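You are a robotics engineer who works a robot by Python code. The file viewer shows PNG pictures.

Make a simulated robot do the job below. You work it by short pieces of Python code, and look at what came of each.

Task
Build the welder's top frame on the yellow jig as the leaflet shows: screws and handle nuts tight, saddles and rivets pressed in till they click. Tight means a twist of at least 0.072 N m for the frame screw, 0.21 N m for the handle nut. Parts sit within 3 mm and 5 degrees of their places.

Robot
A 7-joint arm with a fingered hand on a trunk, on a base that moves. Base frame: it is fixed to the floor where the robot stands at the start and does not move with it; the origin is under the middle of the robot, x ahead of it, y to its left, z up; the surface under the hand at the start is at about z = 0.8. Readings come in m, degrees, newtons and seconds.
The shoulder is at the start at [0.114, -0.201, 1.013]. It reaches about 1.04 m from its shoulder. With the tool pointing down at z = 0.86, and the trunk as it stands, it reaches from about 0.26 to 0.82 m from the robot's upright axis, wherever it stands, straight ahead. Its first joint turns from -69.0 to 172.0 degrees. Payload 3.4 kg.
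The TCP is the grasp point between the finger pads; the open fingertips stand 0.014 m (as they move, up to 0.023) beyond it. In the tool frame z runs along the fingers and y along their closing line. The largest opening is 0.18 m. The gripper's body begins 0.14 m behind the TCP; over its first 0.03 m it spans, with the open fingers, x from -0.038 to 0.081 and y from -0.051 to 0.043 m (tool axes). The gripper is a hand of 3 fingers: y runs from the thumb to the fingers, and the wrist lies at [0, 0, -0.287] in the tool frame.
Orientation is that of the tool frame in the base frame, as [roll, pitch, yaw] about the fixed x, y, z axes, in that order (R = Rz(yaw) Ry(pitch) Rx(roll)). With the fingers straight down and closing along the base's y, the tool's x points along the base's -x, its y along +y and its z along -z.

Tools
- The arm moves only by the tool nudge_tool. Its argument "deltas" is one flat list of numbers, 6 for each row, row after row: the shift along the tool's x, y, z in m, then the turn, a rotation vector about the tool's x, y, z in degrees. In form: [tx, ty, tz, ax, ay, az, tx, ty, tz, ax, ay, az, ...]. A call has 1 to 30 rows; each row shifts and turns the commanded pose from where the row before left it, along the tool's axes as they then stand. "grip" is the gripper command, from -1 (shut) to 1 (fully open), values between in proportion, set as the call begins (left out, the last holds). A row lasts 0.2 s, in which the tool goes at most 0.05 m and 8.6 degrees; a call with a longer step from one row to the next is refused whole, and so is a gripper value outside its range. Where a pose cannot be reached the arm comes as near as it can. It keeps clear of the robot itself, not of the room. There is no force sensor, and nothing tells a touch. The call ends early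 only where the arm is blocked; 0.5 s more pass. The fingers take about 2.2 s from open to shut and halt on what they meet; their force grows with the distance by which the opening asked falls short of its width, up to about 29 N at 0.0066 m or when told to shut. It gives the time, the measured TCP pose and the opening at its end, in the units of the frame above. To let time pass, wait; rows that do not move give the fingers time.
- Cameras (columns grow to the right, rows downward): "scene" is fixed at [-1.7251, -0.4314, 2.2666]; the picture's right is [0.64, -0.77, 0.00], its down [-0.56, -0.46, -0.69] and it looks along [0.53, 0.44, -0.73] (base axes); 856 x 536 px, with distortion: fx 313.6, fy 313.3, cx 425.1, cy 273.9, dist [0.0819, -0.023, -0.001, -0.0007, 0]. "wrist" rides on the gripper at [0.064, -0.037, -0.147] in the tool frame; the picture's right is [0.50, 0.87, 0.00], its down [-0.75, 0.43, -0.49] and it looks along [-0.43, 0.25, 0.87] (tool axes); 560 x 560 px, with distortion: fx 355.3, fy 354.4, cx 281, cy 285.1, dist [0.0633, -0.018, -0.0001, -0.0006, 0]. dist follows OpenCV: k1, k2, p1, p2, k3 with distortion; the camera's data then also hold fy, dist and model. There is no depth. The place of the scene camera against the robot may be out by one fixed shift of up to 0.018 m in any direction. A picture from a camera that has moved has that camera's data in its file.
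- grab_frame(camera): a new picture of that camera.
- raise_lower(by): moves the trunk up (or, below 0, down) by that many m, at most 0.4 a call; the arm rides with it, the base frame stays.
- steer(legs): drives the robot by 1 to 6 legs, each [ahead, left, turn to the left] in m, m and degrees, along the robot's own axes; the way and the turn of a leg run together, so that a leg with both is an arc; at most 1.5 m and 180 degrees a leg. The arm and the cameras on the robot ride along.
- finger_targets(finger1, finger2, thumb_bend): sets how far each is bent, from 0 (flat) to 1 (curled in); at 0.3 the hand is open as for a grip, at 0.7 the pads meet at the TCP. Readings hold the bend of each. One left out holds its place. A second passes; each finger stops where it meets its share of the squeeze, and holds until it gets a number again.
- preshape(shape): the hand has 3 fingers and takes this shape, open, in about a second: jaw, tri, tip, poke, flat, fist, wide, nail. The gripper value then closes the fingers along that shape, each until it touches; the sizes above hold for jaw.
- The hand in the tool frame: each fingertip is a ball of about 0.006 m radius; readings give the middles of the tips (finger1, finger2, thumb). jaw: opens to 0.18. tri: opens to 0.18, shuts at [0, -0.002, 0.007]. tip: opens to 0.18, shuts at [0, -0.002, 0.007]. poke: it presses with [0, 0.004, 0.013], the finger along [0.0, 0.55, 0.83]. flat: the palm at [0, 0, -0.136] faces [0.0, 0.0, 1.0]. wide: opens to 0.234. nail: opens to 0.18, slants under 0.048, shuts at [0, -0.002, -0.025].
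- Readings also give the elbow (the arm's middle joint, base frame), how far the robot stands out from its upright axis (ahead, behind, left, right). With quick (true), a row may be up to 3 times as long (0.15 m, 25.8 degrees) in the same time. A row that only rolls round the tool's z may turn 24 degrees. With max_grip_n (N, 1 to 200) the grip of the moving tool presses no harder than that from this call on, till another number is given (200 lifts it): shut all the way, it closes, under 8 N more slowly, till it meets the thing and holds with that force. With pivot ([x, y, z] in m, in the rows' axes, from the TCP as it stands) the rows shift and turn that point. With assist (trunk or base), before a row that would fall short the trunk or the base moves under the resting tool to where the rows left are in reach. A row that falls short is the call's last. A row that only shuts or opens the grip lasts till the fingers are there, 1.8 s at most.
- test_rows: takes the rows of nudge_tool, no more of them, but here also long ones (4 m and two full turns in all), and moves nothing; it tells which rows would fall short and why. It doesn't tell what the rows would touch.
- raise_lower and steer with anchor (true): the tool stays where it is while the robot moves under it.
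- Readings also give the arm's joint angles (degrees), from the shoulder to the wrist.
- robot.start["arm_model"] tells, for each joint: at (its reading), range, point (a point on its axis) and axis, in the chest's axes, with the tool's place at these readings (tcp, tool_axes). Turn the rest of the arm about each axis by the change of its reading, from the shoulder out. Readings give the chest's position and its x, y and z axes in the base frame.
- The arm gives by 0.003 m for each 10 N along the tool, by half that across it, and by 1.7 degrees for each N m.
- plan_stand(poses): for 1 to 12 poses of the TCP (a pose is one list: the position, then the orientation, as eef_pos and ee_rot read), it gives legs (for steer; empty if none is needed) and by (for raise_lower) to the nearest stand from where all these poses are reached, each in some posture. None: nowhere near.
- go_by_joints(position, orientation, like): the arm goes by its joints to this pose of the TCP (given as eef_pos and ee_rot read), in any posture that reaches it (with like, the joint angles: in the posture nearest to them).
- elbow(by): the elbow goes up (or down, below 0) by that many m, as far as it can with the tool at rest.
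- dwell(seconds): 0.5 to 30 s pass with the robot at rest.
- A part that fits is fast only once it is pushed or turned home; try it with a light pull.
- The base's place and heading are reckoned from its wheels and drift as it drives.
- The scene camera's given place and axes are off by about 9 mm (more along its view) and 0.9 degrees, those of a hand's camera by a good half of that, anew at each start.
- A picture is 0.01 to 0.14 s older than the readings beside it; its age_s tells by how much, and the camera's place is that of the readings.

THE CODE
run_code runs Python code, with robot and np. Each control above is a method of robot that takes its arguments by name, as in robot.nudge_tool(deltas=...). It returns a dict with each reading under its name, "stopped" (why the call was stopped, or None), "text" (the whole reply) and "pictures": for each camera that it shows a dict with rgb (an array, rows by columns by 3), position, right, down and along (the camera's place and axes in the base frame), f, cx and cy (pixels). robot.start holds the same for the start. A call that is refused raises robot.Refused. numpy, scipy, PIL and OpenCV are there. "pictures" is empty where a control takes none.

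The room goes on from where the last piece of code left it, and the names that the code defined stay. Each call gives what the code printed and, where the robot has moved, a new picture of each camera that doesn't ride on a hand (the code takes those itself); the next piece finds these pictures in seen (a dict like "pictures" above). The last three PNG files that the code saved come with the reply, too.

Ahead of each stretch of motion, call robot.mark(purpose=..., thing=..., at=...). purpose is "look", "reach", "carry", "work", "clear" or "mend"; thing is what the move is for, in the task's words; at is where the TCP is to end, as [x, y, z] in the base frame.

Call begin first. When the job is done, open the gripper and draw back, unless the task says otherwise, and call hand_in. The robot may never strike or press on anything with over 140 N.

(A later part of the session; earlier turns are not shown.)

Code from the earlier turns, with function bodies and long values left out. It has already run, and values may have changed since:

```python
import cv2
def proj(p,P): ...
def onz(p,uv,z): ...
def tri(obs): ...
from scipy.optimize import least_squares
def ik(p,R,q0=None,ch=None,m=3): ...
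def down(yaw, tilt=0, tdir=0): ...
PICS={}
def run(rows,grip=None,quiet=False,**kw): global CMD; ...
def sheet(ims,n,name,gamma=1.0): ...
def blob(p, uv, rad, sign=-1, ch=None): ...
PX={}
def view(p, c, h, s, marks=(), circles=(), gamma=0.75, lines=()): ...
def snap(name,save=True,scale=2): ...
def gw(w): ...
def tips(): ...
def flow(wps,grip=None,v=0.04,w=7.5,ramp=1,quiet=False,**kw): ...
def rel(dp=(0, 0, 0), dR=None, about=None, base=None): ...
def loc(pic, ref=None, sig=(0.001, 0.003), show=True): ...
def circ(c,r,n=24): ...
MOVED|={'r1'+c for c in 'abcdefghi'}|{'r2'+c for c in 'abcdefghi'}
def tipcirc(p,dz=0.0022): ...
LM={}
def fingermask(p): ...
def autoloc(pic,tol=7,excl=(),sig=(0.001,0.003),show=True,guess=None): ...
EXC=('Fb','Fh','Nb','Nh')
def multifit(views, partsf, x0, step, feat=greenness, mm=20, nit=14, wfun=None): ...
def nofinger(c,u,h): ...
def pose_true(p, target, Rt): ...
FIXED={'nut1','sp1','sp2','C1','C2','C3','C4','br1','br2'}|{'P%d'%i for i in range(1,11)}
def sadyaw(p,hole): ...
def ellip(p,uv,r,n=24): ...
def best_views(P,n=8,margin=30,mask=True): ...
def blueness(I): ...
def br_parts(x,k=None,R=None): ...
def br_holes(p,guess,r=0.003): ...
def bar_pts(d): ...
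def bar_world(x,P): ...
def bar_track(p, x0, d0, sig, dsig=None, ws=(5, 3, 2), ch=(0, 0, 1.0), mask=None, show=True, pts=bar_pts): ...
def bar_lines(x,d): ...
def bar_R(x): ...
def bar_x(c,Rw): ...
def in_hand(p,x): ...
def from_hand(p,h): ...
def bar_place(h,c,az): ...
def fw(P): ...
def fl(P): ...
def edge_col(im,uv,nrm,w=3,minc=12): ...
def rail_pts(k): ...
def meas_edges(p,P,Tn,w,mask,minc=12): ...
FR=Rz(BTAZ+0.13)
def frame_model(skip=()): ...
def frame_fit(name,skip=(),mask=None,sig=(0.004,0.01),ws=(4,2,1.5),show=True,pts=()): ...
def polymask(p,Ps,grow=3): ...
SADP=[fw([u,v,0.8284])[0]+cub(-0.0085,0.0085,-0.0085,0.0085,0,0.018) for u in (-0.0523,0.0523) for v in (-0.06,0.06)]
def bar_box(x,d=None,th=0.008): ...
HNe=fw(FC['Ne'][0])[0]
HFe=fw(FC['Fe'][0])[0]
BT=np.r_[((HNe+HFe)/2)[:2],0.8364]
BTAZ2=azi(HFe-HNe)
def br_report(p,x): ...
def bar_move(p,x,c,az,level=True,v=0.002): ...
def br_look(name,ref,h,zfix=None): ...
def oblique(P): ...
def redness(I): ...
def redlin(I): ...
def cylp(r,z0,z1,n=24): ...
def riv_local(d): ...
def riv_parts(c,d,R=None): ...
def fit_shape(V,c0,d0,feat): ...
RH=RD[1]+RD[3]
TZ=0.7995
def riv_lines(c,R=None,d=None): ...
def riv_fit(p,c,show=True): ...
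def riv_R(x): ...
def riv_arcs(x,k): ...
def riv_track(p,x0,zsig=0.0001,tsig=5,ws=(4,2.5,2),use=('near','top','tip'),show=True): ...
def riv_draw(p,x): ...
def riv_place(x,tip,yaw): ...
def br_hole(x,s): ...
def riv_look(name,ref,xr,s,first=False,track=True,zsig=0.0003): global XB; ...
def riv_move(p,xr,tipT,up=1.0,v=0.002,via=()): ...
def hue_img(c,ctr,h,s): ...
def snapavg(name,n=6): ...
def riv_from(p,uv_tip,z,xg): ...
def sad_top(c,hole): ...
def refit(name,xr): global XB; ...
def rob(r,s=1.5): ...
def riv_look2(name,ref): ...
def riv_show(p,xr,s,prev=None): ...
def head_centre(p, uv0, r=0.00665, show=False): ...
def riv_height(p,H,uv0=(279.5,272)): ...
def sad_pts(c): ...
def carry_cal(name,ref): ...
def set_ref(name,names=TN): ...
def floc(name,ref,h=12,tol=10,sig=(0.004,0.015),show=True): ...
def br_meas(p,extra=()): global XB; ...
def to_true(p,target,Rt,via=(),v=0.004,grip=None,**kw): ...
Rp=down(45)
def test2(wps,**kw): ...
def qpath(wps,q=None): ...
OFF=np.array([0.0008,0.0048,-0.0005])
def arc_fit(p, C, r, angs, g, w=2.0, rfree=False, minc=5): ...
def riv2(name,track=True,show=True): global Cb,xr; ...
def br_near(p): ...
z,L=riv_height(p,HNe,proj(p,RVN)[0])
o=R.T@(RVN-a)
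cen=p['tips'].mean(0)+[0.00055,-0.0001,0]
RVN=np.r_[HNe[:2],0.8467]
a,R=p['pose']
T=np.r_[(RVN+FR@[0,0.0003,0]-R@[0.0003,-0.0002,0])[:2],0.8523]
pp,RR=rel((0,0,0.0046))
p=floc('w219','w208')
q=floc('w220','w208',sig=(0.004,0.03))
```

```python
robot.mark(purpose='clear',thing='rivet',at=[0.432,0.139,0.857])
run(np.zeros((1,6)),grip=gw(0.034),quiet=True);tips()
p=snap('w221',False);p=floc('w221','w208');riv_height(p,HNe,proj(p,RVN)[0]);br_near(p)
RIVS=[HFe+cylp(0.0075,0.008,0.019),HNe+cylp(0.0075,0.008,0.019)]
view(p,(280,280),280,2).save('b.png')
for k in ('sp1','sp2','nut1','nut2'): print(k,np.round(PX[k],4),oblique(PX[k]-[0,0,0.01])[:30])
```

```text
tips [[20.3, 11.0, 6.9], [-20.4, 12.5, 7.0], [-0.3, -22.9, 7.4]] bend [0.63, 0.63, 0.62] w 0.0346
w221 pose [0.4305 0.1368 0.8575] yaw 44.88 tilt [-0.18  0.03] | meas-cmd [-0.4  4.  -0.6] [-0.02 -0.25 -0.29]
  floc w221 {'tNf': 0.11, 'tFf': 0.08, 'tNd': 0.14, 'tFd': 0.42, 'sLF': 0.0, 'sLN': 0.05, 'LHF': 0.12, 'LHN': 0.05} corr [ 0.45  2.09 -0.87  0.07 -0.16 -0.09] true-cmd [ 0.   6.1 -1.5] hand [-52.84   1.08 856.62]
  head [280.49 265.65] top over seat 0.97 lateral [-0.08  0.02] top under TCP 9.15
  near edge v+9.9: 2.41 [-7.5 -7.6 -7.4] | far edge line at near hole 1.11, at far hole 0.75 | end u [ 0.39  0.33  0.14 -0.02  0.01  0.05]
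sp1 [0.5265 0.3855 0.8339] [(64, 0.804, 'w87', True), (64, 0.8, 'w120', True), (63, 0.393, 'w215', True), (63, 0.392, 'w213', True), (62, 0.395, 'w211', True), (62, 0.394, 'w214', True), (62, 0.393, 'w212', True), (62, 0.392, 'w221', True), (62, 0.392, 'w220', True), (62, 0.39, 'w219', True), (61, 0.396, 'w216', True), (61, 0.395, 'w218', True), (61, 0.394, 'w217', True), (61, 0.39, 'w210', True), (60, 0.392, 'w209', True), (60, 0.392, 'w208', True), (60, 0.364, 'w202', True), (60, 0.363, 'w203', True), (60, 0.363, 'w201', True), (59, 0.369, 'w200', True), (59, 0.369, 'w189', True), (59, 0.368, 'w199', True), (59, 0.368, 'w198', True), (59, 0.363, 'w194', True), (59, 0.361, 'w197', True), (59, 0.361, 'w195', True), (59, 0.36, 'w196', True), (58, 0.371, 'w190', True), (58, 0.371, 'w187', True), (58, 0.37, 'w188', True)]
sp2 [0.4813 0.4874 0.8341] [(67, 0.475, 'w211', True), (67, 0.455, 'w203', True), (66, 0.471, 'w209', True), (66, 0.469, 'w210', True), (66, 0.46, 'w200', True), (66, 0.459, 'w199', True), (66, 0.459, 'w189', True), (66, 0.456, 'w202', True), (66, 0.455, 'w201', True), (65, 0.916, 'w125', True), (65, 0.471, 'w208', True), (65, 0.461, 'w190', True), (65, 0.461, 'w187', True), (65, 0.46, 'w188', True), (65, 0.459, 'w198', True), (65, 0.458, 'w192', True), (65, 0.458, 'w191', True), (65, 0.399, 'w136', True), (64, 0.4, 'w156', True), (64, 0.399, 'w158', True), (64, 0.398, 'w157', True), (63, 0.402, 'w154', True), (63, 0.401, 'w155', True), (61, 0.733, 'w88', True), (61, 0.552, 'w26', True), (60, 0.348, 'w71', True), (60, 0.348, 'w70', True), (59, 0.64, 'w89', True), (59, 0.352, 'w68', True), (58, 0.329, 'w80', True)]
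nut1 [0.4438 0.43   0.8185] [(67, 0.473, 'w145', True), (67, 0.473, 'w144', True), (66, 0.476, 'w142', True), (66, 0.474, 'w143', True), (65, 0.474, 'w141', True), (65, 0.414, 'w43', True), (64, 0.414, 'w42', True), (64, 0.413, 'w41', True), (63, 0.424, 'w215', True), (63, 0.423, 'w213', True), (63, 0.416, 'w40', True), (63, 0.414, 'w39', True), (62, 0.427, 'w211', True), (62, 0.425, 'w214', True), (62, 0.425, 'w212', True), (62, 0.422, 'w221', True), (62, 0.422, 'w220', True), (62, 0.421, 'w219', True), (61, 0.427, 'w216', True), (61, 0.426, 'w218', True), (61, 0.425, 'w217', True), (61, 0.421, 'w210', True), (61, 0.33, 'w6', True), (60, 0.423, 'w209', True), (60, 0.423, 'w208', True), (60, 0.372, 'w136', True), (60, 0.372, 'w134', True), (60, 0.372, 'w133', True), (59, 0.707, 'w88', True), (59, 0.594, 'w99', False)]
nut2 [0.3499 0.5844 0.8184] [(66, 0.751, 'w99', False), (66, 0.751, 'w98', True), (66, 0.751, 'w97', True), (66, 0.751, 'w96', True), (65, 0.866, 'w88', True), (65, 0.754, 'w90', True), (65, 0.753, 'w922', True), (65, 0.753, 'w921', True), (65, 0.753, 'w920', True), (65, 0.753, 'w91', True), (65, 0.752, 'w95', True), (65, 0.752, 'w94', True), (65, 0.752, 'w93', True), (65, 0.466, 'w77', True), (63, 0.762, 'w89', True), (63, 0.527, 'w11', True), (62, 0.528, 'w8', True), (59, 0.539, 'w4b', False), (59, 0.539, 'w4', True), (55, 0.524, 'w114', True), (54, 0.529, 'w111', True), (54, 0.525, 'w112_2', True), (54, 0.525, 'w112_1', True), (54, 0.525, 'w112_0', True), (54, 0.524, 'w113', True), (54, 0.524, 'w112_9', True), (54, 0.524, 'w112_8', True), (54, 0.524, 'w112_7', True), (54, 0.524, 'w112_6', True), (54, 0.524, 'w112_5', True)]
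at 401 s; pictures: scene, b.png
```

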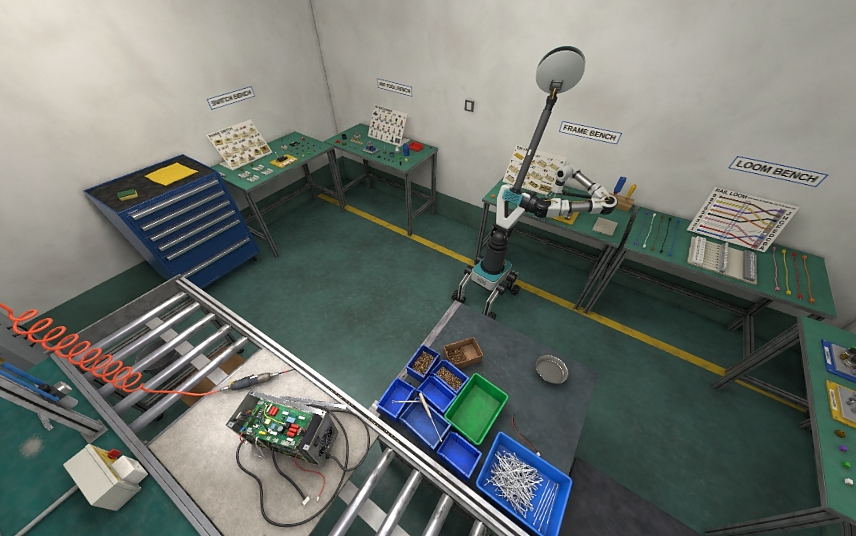

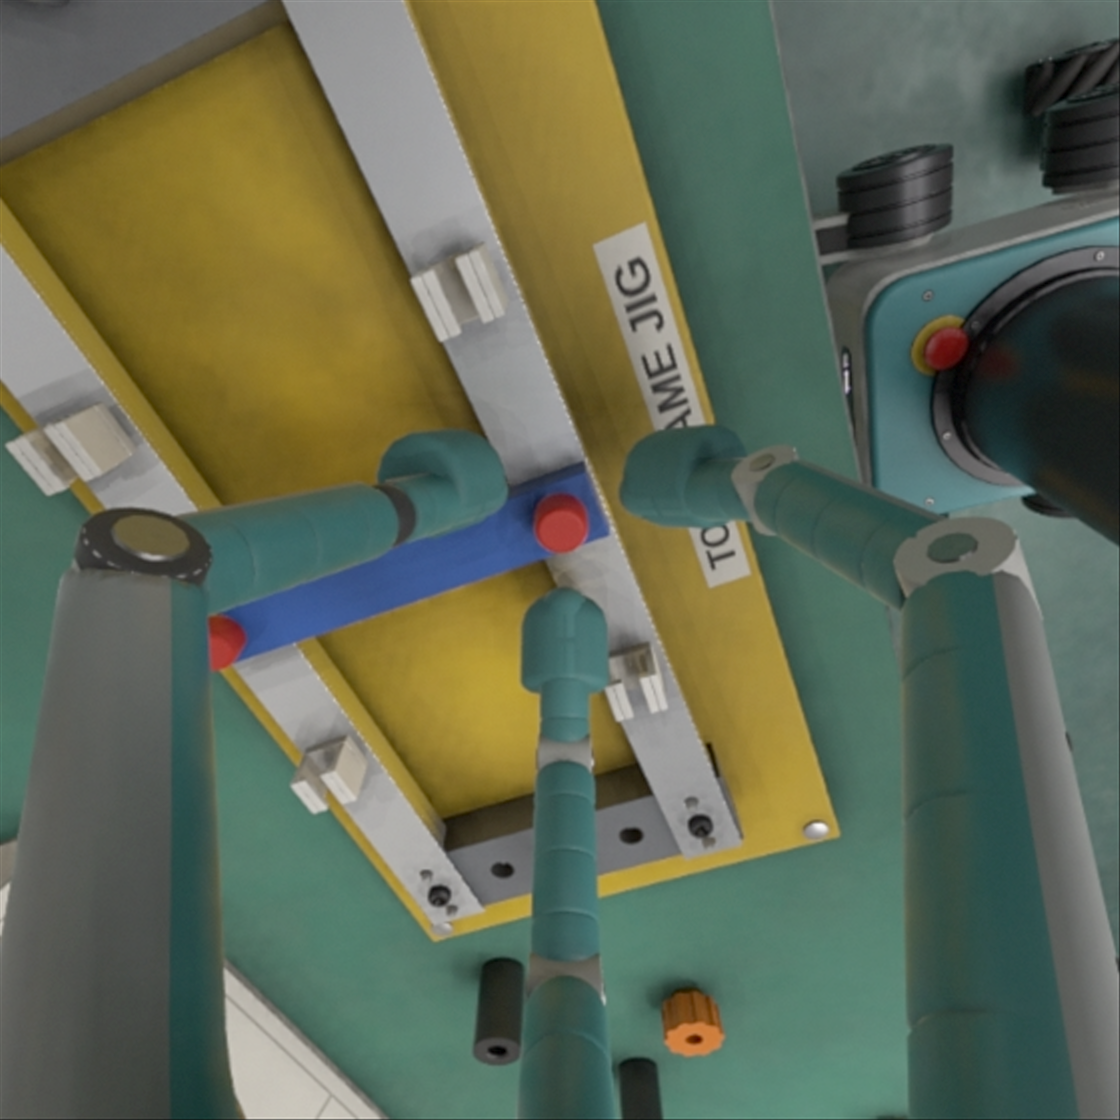

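```python
def show_best(P,n,name,h=45,s=4,dz=-0.01,skip=3):
    L=[];last=None
    for d,k,u,cal in best_views(np.array(P)+[0,0,dz],80,margin=25):
        c=PICS[k].get('cal')
        if c is None or any(np.linalg.norm(c['position']-PICS[j]['cal']['position'])<0.02 for j in L): continue
        L.append(k)
        if len(L)==n: break
    print(name,L);return [view(PICS[k]['cal'],tuple(proj(PICS[k]['cal'],np.array(P)+[0,0,dz])[0]),h,s,gamma=0.6) for k in L],L
A1,K1=show_best(PX['sp1'],5,'sp1');A2,K2=show_best(PX['nut1'],5,'nut1');A3,K3=show_best(PX['Lstud'],5,'Lstud',dz=-0.015);A4,K4=show_best(PX['Rstud'],5,'Rstud',dz=-0.015)
sheet(A1+A2+A3+A4,5,'a.png')
```

```text
sp1 ['w79', 'w71', 'w136', 'w8', 'w4']
nut1 ['w20', 'w70', 'w79', 'w6', 'w12']
Lstud ['w70', 'w79', 'w136', 'w107_3', 'w41']
Rstud ['w170', 'w144', 'w7', 'w55', 'w63']
at 401 s; pictures: a.png
```

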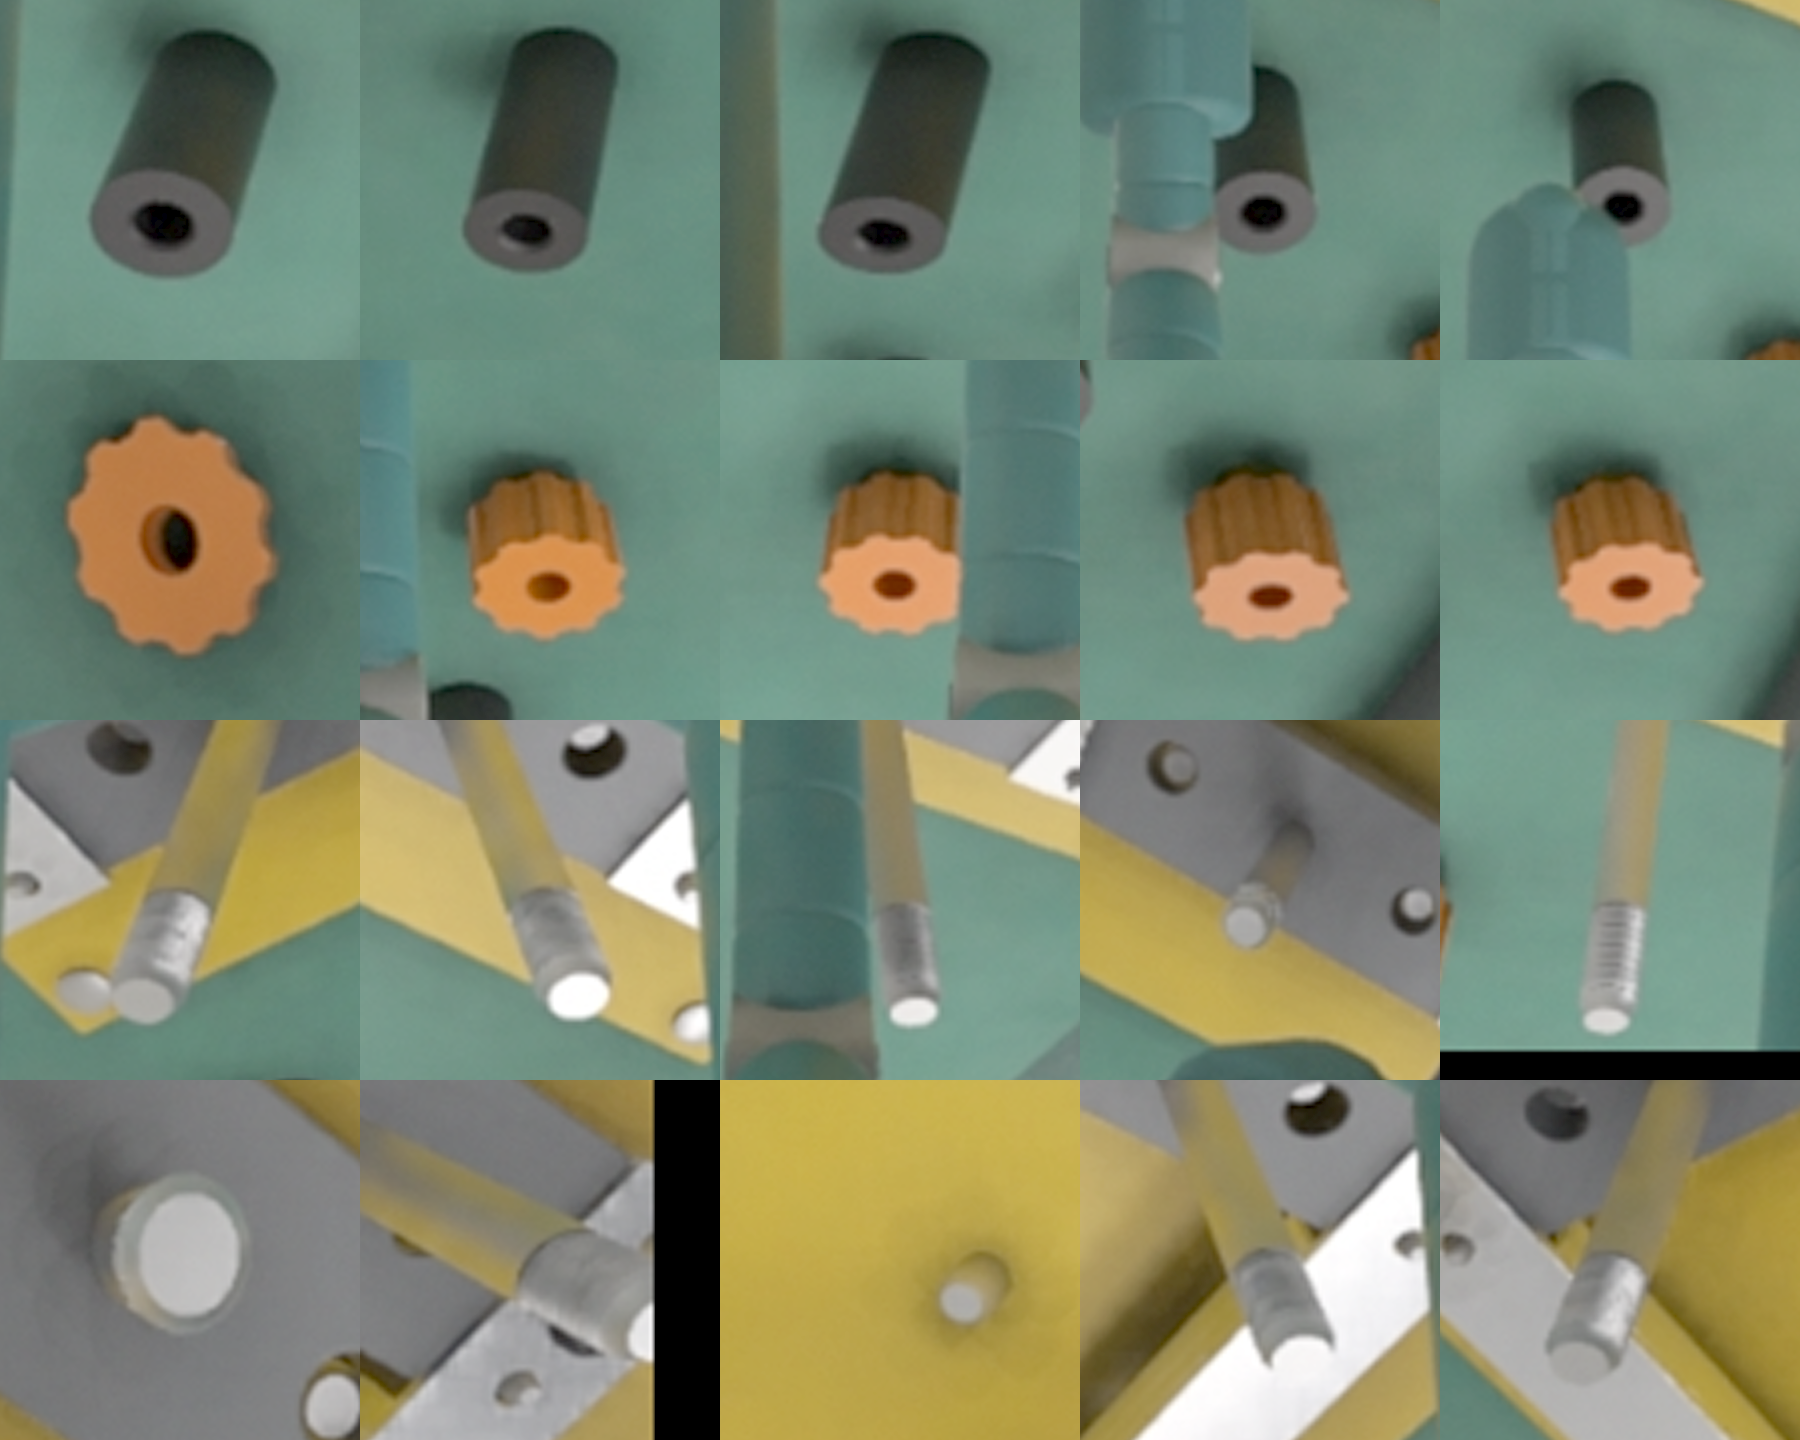

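```python
def notgreen(I):
    I=I+5.0;return np.clip(1.0-(I[...,1]-I[...,0])/(I[...,1]+I[...,0])*5,0,1)
def cyl_fit(keys,c0,r,h,feat,mm=32):
    V=[(PICS[k]['cal'],i) for i,k in enumerate(keys)];cs=[np.array(c0,float) for v in V];d=np.array([r,h])
    for it in range(3):
        for i,(c,k) in enumerate(V):
            z,_=multifit([(c,k)],lambda z,k:[cs[k]+z[0]*c['right']+z[1]*c['down']+cylp(d[0],0,d[1])],[0,0],[2e-4,2e-4],feat=feat,mm=mm,wfun=nofinger,nit=8);cs[i]=cs[i]+z[0]*c['right']+z[1]*c['down']
        d,rms=multifit(V,lambda z,k:[cs[k]+cylp(z[0],(d[1]-z[1])/2,(d[1]+z[1])/2)],d,[1e-4,2e-4],feat=feat,mm=mm,wfun=nofinger,nit=6)
    top,e_=tri([(c,proj(c,cs[k]+[0,0,d[1]])[0]) for c,k in V]);print(np.round(d*1000,2),'top',np.round(top,4),np.round(np.abs(e_).max(1),1));return d,cs,V
d1,cs,V=cyl_fit(['w79','w71','w136','w187','w208'],np.r_[PX['sp1'][:2],TZ],0.01,0.0345,notgreen)
ims=[view(c,tuple(proj(c,cs[k]+[0,0,0.02])[0]),40,4.5,gamma=0.6,lines=[cs[k]+circ([0,0,z],r) for z,r in ((0,d1[0]),(d1[1],d1[0]),(d1[1],0.005))]) for c,k in V]
d2,cs,V=cyl_fit(['w20','w70','w6','w12','w208'],np.r_[PX['nut1'][:2],TZ],0.014,0.019,notgreen)
ims+=[view(c,tuple(proj(c,cs[k]+[0,0,0.01])[0]),40,4.5,gamma=0.6,lines=[cs[k]+circ([0,0,z],r) for z,r in ((0,d2[0]),(d2[1],d2[0]),(d2[1],0.004))]) for c,k in V]
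for nm,P in (('w170','Rstud'),('w165','Rstud'),('w55','Rstud'),('w70','Lstud'),('w41','Lstud')):
    c=PICS[nm]['cal'];ims.append(view(c,tuple(proj(c,PX[P]-[0,0,0.004])[0]),30,6,gamma=0.6,lines=[PX[P]+circ([0,0,z],r) for z,r in ((0,0.0028),(-0.001,0.0037),(-0.012,0.0037))]))
sheet(ims,5,'a.png');print(PX['Rstud'],PX['Lstud'])
```

```text
[ 9.27 33.4 ] top [0.5266 0.3852 0.8357] [0.7 0.9 0.4 0.6 0.4]
[14.8 15.5] top [0.4437 0.4302 0.8191] [0.3 0.1 0.5 0.4 0.6]
[0.4986 0.0077 0.8893] [0.4683 0.2794 0.8897]
at 401 s; pictures: a.png
```

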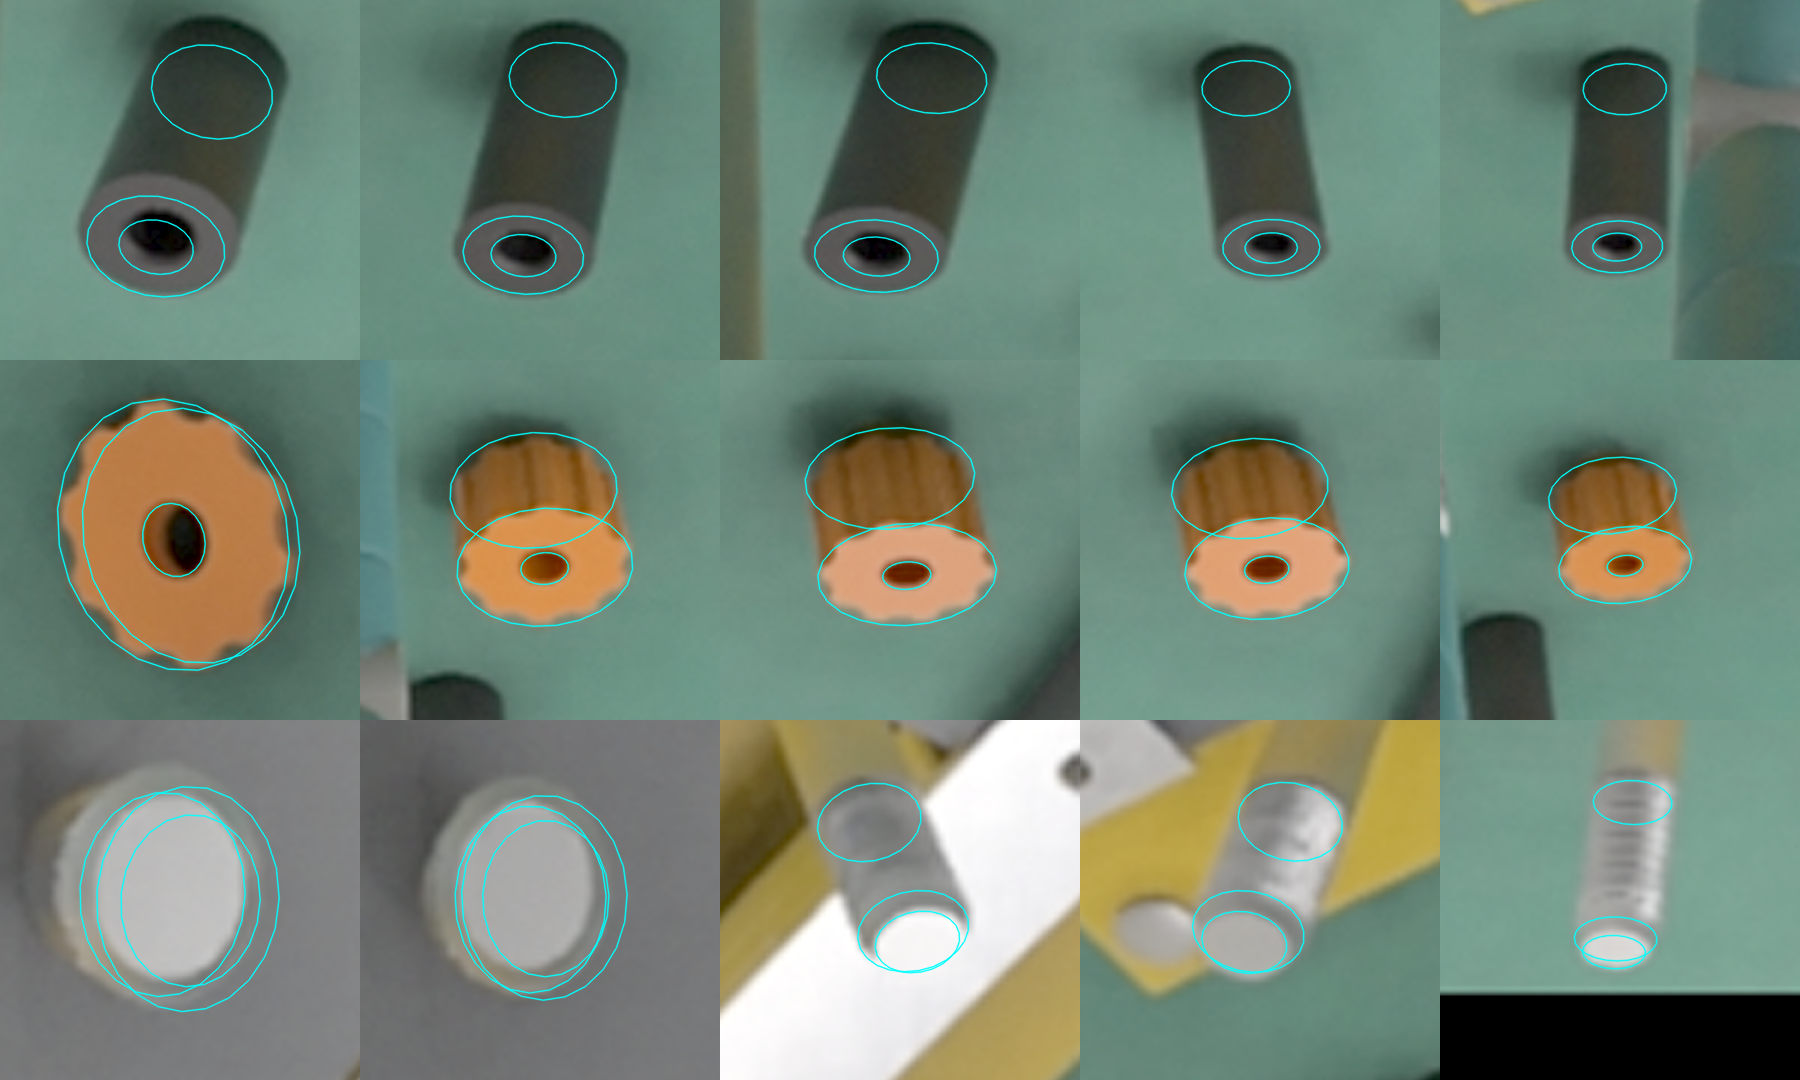

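```python
def stud_uv(c,P):
    uv=proj(c,P)[0];rp=np.sqrt(abs(cv2.contourArea(proj(c,circ(P,0.003)).astype(np.float32)))/np.pi);u,rr=blob(c,uv,rp,1);return u,rr/rp
for key,ks in (('Rstud',['w165','w166','w170','w182','w144','w63','w141']),('Lstud',['w70','w79','w136','w41','w107_3','w154','w187','w203','w159'])):
    ob=[]
    for k in ks:
        c=PICS[k]['cal'];uv=proj(c,PX[key])[0]
        if not(8<uv[0]<552 and 8<uv[1]<552) or fingermask(c)[int(uv[1]),int(uv[0])]: continue
        u,r_=stud_uv(c,PX[key]);print(k,np.round(fl(onz(c,u,0.8895))[0,:2]*1000,2),round(r_,2))
        if 0.8<r_<1.2: ob.append((c,u))
    X,e_=tri(ob);print(key,np.round(fl(X)[0]*1000,2),e_)
for yaw in (90,105,120):
    print(yaw)
    for P in (PX['sp1'],PX['sp2'],PX['Lstud']+[0,0,0.04],PX['Rstud']+[0,0,0.04]):
        q,e=ik(P,down(yaw),m=1);print('  ',np.round(q),round(e,1))
```

```text
w165 [   0.42 -136.96] 1.02
w166 [   0.43 -137.01] 1.02
w170 [   0.35 -136.95] 1.02
w182 [   0.13 -137.34] 1.02
w63 [  -8.51 -141.03] 1.0
w141 [  -0.4  -136.03] 1.01
Rstud [  -0.92 -136.75  886.44] [array([3.3, 3.9]), array([2.7, 4. ]), array([2.7, 3.9]), array([ 0.3, -5.3]), array([-6.6,  8.8]), array([-3.2, -4. ])]
w70 [  1.95 135.51] 1.23
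w79 [  0.25 136.35] 1.01
w136 [ -0.28 137.32] 1.01
w107_3 [  0.35 136.97] 0.95
Lstud [  0.32 136.58 889.85] [array([-0.2,  0.9]), array([-0.1, -0.4]), array([ 0.2, -0.4])]
90
   [119.  18. -85. 102. -79.  96.  85.] 0.0
   [121.   2. -86.  95. -78.  93.  94.] 0.0
   [125.  33. -76. 115. -67. 104.  87.] 0.0
   [128.  73. -80. 113. -72. 114.  44.] 0.0
105
   [118.  18. -84. 102. -79.  97.  70.] 0.0
   [120.   2. -85.  95. -79.  95.  79.] 0.0
   [124.  32. -74. 115. -67. 106.  72.] 0.0
   [128.  73. -80. 113. -72. 114.  29.] 0.0
120
   [118.  18. -84. 102. -80.  97.  55.] 0.0
   [119.   2. -84.  95. -79.  95.  64.] 0.0
   [123.  32. -72. 115. -68. 107.  58.] 0.0
   [128.  73. -80. 113. -72. 114.  14.] 0.0
at 401 s; pictures: none, as the robot has not moved
```

```python
STR=fw([0.00035,-0.137,0.8895])[0];STL=fw([0.0002,0.1369,0.8895])[0]
S1=np.r_[PX['sp1'][:2],TZ];SO=np.array([0.0004,-0.0002,0.0265]);Rs=down(100);Gs=S1-Rs@SO
robot.mark(purpose='reach',thing='spacer',at=[float(v) for v in Gs])
p0,R0=rel((0,0,0.018));d0=p0-OFF;OFF=np.array([0.001,0.005,-0.0005])
wps=[(d0+OFF,R0,0.018),(np.array([0.465,0.175,0.895]),down(60),0.048),(np.array([0.53,0.25,0.905]),down(80),0.048),(np.array([0.533,0.34,0.89]),down(96),0.048),(Gs+[0,0,0.036],Rs,0.03)]
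r=test2(wps+[(Gs,Rs,0.03)])
if 'every row is in reach' in r['text']:
    flow(wps,v=0.048,w=8,ramp=1,grip=gw(0.038))
    p=snap('w222',False);p=autoloc('w222',tol=10,excl=EXC,sig=(0.004,0.008))
    view(p,(280,280),280,2,lines=[S1+circ([0,0,z],r_) for z,r_ in ((0,0.0105),(0.035,0.0105),(0.035,0.005))],circles=tipcirc(p)).save('b.png')
```

```text
12 every row is in reach
t 404.1 pos [0.5264, 0.3823, 0.8612] rot [179.8, -0.3, -80.2] w 0.0388 q [122.7, 17.8, -84.0, 101.9, -75.3, 97.5, 75.8] stop None
   meas-cmd mm [ 1.2  1.5 -1.3] deg [-0.33  0.15 -0.2 ]
w222 pose [0.5245 0.3824 0.8628] yaw 99.75 tilt [ 0.08 -0.24] | meas-cmd [-0.7  1.6  0.3] [-0.24 -0.08 -0.25]
  loc w222 4 feat, med 0.20 corr [ 0.83  1.83 -0.73 -0.14 -0.24  0.09] true-cmd [ 0.1  3.4 -0.4] []
    ['C1', 'sp1', 'sp2', 'nut1']
at 404 s; pictures: scene, b.png
```

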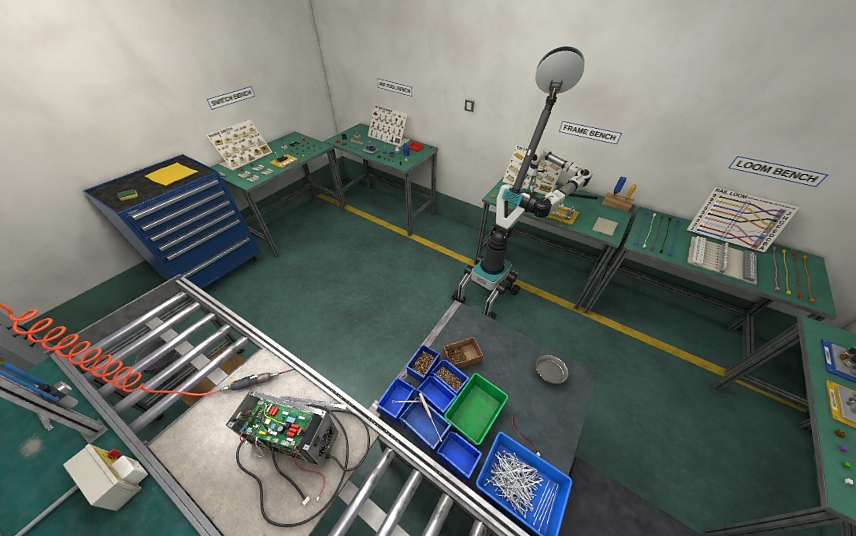

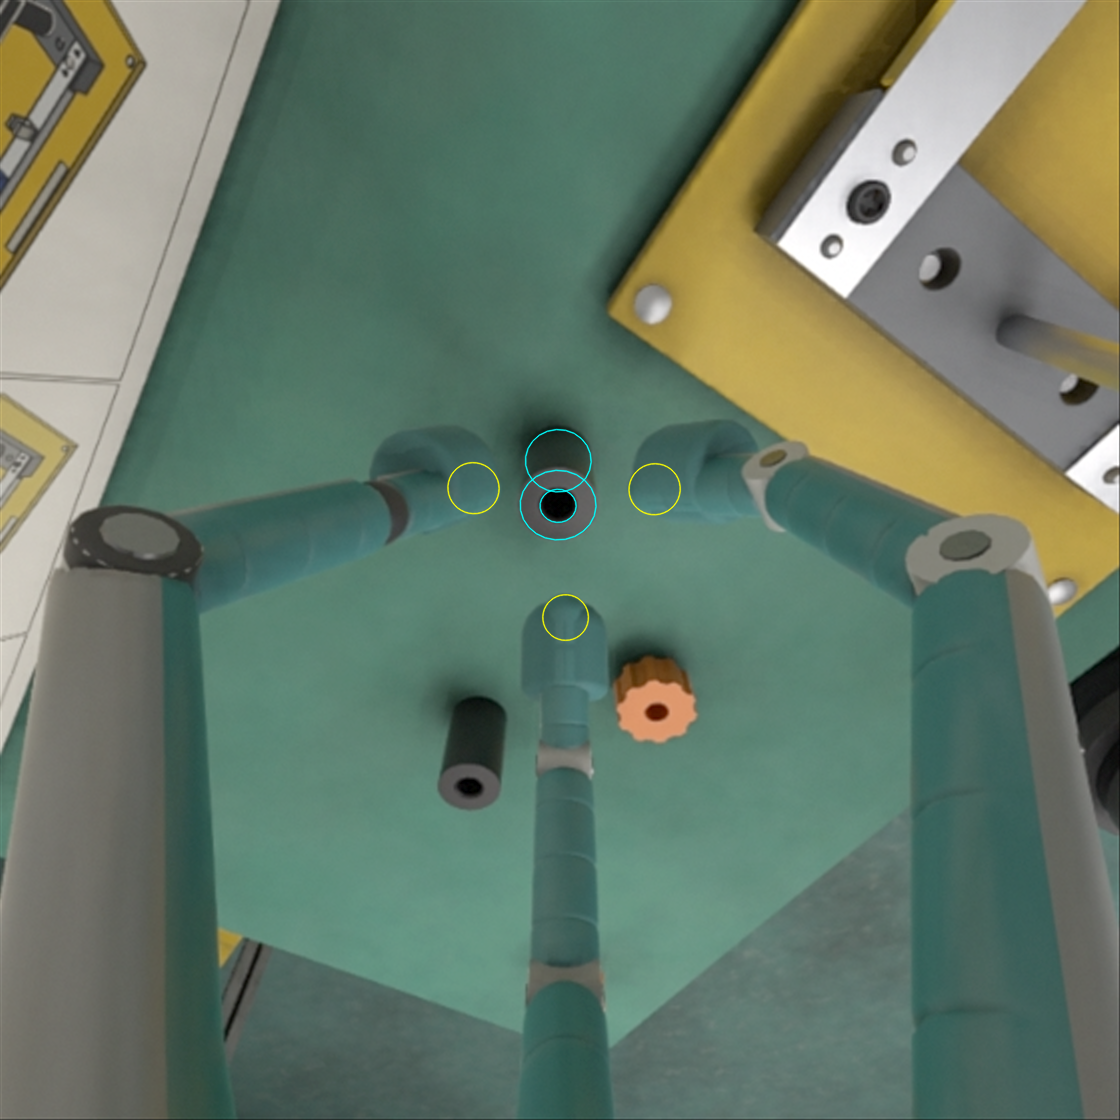

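```python
def cyl_arcs(d):
    r,h,rh=d;A=lambda rr,z,t:(rr*np.c_[np.cos(np.radians(t-150)),np.sin(np.radians(t-150)),0*t]+[0,0,z],np.c_[-np.sin(np.radians(t-150)),np.cos(np.radians(t-150)),0*t])
    return {'top':A(r,h,np.linspace(0,360,40,endpoint=False)),'hole':A(rh,h-0.0006,np.linspace(0,360,16,endpoint=False)),'bot':A(r,0,np.linspace(150,210,11))}
def cyl_track(p,x0,d,tsig=5,zsig=1e-5,dfree=None,ws=(3,2,1.5),use=('top','bot'),arcs=cyl_arcs,show=True,mask=None,minc=6):
    a,R=p['pose'];x=np.array(x0,float);d=np.array(d,float);d0=d.copy();m=np.zeros((560,560),np.uint8) if mask is None else mask
    W=lambda x,P:a+(x[:3]+P@riv_R(x).T)@R.T
    for w in ws:
        E=[]
        for k in use:
            P,Tn=arcs(d)[k];idx,e,n=meas_edges(p,W(x,P),Tn@riv_R(x).T@R.T,w,m,minc)
            if len(idx): E.append((k,idx,e,n))
        res=lambda z:[((proj(p,W(z[:5],arcs(z[5:] if dfree is not None else d)[k][0][idx]))-e)*n).sum(1) for k,idx,e,n in E]
        f=lambda z:np.r_[rob(np.concatenate(res(z))/0.25),(z[2]-x0[2])/zsig,np.degrees(z[3:5]-x0[3:5])/tsig,((z[5:]-d0)/np.array(dfree) if dfree is not None else [])]
        z=least_squares(f,np.r_[x,d] if dfree is not None else x,x_scale=0.001).x;x=z[:5]
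        if dfree is not None: d=z[5:]
    if show: print('  base in tool',np.round(x[:3]*1000,2),'tilt',np.round(np.degrees(x[3:]),1),'top',np.round((x[:3]+riv_R(x)[:,2]*d[1])*1000,2),np.round(d*1000,2) if dfree is not None else '',{e[0]:(len(r),round(float(np.median(abs(r))),2)) for e,r in zip(E,res(z))})
    return x,d
def cyl_draw(p,x,d,arcs=cyl_arcs):
    a,R=p['pose'];return [a+(x[:3]+P@riv_R(x).T)@R.T for P,Tn in arcs(d).values()]
def upright(p,c):
    a,R=p['pose'];return np.r_[R.T@(np.array(c)-a),np.cross([0,0,-1.],R.T@[0,0,1.])[:2]]
xs_,SD=cyl_track(p,upright(p,S1),[0.0105,0.035,0.0043],tsig=1e-3,dfree=[0.003,0.005,0.003],use=('top','bot','hole'))
a,R=p['pose'];S1=a+R@xs_[:3];print(S1)
x2_,SD2=cyl_track(p,upright(p,np.r_[PX['sp2'][:2],TZ]),SD,tsig=1e-3,dfree=[0.003,0.005,0.003],use=('top','bot','hole'));S2=a+R@x2_[:3];print(S2)
sheet([view(p,tuple(proj(p,c_+[0,0,0.018])[0]),36,8,gamma=0.6,lines=cyl_draw(p,x_,d_)) for c_,x_,d_ in ((S1,xs_,SD),(S2,x2_,SD2))],2,'a.png')
```

```text
base in tool [-0.73 -1.6  62.58] tilt [-0.3 -0.4] top [-0.45 -1.76 26.13] [10.89 36.44  5.15] {'top': (40, 0.11), 'bot': (11, 0.07), 'hole': (16, 0.41)}
[0.5272 0.3848 0.7995]
  base in tool [-108.82   25.49   61.64] tilt [-0.3 -0.4] top [-108.55   25.33   25.76] [10.9  35.88  4.42] {'top': (40, 0.08), 'bot': (11, 0.06), 'hole': (16, 0.33)}
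[0.482  0.4867 0.7995]
at 404 s; pictures: a.png
```

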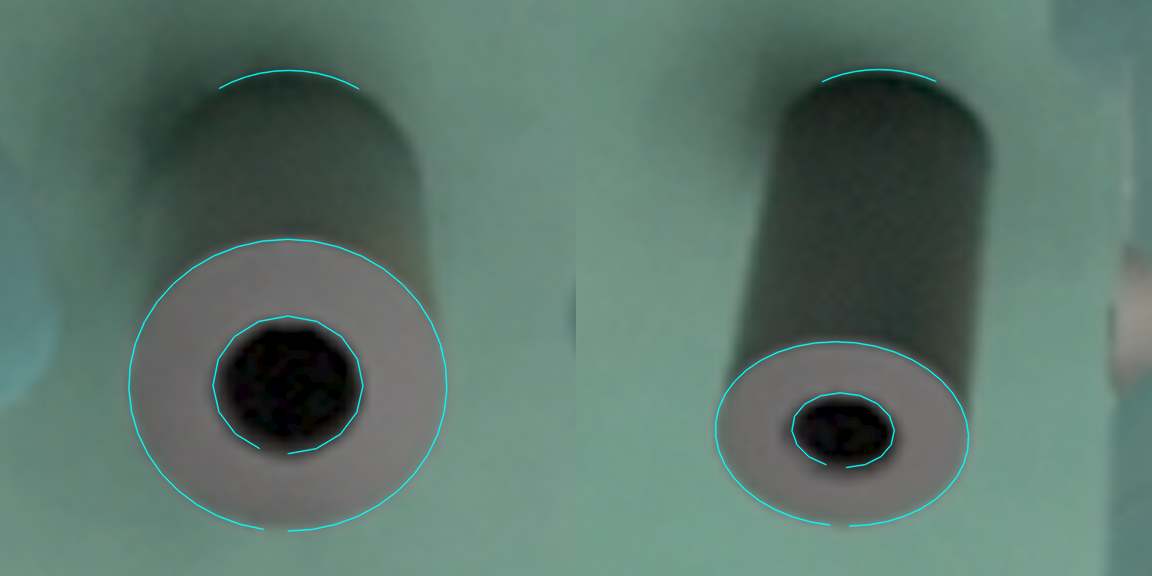

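```python
SD=np.array([0.0109,0.0358,0.0047])
def sp_pick(p,S,names,ref):
    a,R=p['pose'];pp,RR=pose_true(p,S-R@SO,R);flow([(pp+[0,0,0.010],RR,0.016),(pp,RR,0.006)],ramp=0,quiet=True)
    p=snap(names[0],False);p=loc(names[0],ref,(0.003,0.006));x,_=cyl_track(p,upright(p,S),SD,tsig=1e-3,ws=(4,2,1.5));print('  target',SO*1000)
    if np.linalg.norm((x[:3]-SO)[:2])>0.0025: return p,x,False
    run(np.zeros((1,6)),grip=-1,max_grip_n=5,quiet=True);tips()
    p=snap(names[1],False);p=loc(names[1],ref,(0.003,0.006));a,R=p['pose'];x[2]=(R.T@(S-a))[2];x,_=cyl_track(p,x,SD,ws=(4,2,1.5));return p,x,True
for k in ('sp1','sp2'): LM.pop(k,None);FIXED.discard(k)
MOVED.add('sp1')
p,xsp,ok=sp_pick(p,S1,['w223','w224'],'w222')
sheet([view(c_,(281,268),42,7,gamma=0.6,lines=cyl_draw(c_,xsp,SD) if c_ is p else []) for c_ in (PICS['w223']['cal'],p)],2,'a.png')
```

```text
w223 pose [0.5259 0.3842 0.8254] yaw 99.70 tilt [ 0.06 -0.13] | meas-cmd [-0.7  2.3 -1. ] [-0.13 -0.06 -0.3 ]
  loc w223 3 feat, med 0.19 corr [ 0.65  0.78  0.03  0.05 -0.11 -0.22] true-cmd [-0.   3.1 -1. ] []
  base in tool [ 0.48  0.11 25.95] tilt [-0.2 -0.1] top [ 0.55  0.01 -9.85]  {'top': (40, 0.13), 'bot': (11, 0.1)}
  target [ 0.4 -0.2 26.5]
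   tips [[11.2, 6.7, 7.0], [-13.8, 8.8, 6.8], [-0.2, -14.1, 5.7]] bend [0.67, 0.66, 0.66] w 0.0191
w224 pose [0.5244 0.3852 0.826 ] yaw 99.68 tilt [-0.   -0.12] | meas-cmd [-2.2  3.2 -0.4] [-0.12  0.   -0.32]
  loc w224 3 feat, med 0.23 corr [ 1.48  0.47 -0.97  0.05 -0.08  0.07] true-cmd [-0.8  3.7 -1.4] []
  base in tool [ 0.5   0.06 25.52] tilt [0.7 1.3] top [ -0.32   0.47 -10.27]  {'top': (40, 0.11), 'bot': (5, 0.14)}
at 407 s; pictures: scene, a.png
```

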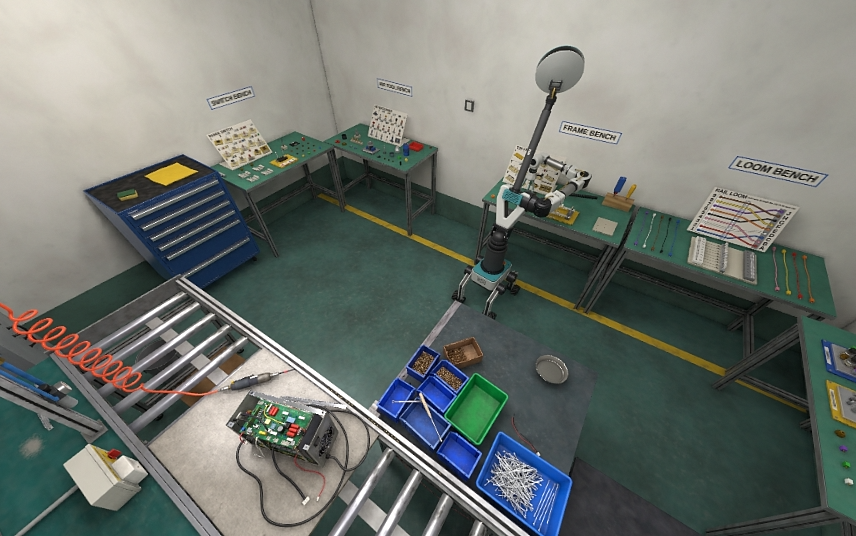

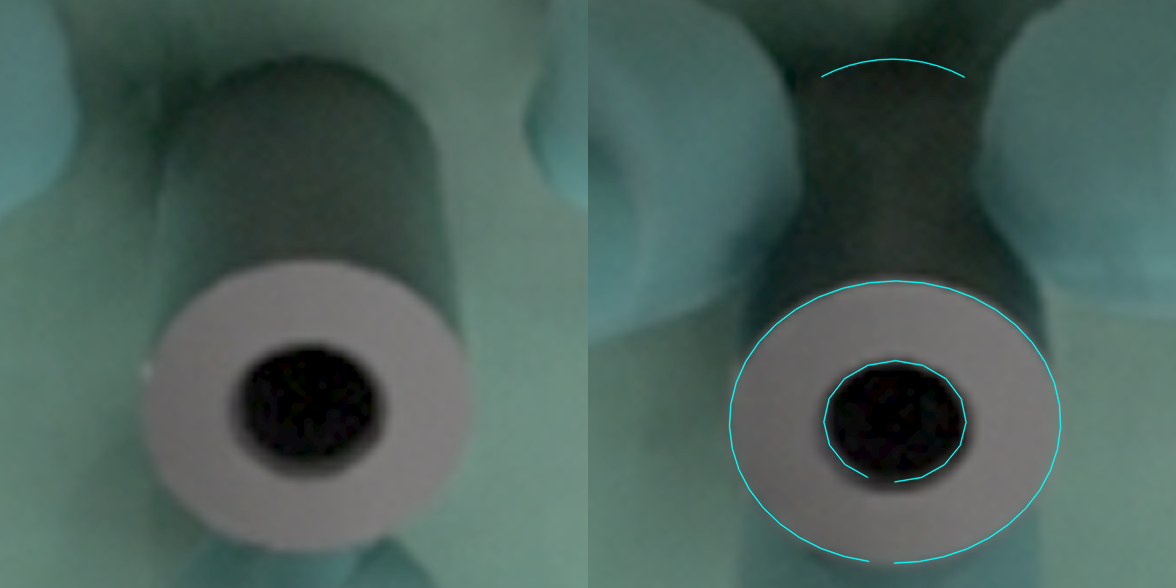

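```python
xsp[2]=0.0257
T,Rh=riv_place(xsp,STL+[0,0,0.004],100);robot.mark(purpose='carry',thing='spacer',at=[float(STL[0]),float(STL[1]),0.853])
p0,R0=rel((0,0,0.025));d0=p0-OFF;OFF=np.array([0.0003,0.0045,-0.001])
wps=[(d0+OFF,R0,0.018),(np.array([0.512,0.355,0.915]),Rh,0.048),(T+[0.008,0.015,0.012],Rh,0.04),(T,Rh,0.012)]
flow(wps,v=0.048,w=8,ramp=1);tips()
p=snap('w225',False);p=autoloc('w225',tol=10,excl=EXC,sig=(0.004,0.008))
STUDP=[S_+cylp(0.005,-0.063,0) for S_ in (STL,STR)]
def sp_mask(p,x):
    a,R=p['pose'];return fingermask(p)|polymask(p,SADP+[bar_box(np.r_[BT,0,0,np.radians(BTAZ2)])]+RIVS+STUDP+[a+(x[:3]+cylp(0.012,0,0.037)@riv_R(x).T)@R.T]+EXTRA,3)
EXTRA=[]
p=frame_fit('w225',skip=('Ne','Fe'),mask=sp_mask(p,xsp),ws=(5,3,1.5),pts=sad_pts(p))
def sp_err(p,x,S):
    a,R=p['pose'];e=a+R@x[:3]-S;print('  base - stud top',np.round(e*1000,2),'lean',np.round(np.degrees((R@riv_R(x)[:,2])[:2]),1));return e
xs2,_=cyl_track(p,xsp,SD,ws=(4,2,1.5));sp_err(p,xs2,STL)
stud_lines=lambda S:[S+circ([0,0,z],r_) for z,r_ in ((0,0.003),(-0.001,0.004),(-0.03,0.004),(-0.063,0.004))]
sheet([view(p,(281,250),60,5,gamma=0.6,lines=cyl_draw(p,xs2,SD)+stud_lines(STL)),view(p,(281,250),60,5,gamma=0.6)],2,'a.png');view(p,(280,280),280,2,lines=[P for k,P,T_ in frame_model(('Ne','Fe'))]).save('b.png')
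```

```text
t 409.0 pos [0.4677, 0.2772, 0.9191] rot [179.3, 1.2, -80.3] w 0.0191 q [125.7, 33.9, -77.0, 116.3, -66.3, 102.4, 77.0] stop None
   meas-cmd mm [-0.5  1.9 -1.1] deg [-0.13  0.03 -0.29]
   tips [[11.2, 6.7, 7.0], [-13.8, 8.8, 6.8], [-0.2, -14.1, 5.7]] bend [0.67, 0.66, 0.66] w 0.0191
w225 pose [0.4662 0.2776 0.9195] yaw 99.75 tilt [-0.62  0.97] | meas-cmd [-1.9  2.2 -0.7] [-0.22 -0.24 -0.25]
  loc w225 4 feat, med 0.48 corr [ 1.42  2.92 -0.09 -0.48 -0.14  0.17] true-cmd [-0.5  5.2 -0.8] [('C1', 1.3)]
    ['C1', 'C2', 'nut1', 'sLF']
  frame w225 [ 2.23  2.46 -0.26 -0.05  0.12 -0.11] true-cmd [ 0.3  4.7 -0.9] No:24/0.05 Ni:28/0.07 Fi:28/0.14 Fo:24/0.13 LHF:18/0.24 Lb:16/0.18 Lo:7/0.11
  base in tool [ 0.2  -0.13 25.7 ] tilt [1.  1.1] top [ -0.5    0.51 -10.09]  {'top': (40, 0.15), 'bot': (11, 0.02)}
  base - stud top [0.19 0.41 4.07] lean [-0.5  0. ]
at 409 s; pictures: scene, a.png, b.png
```

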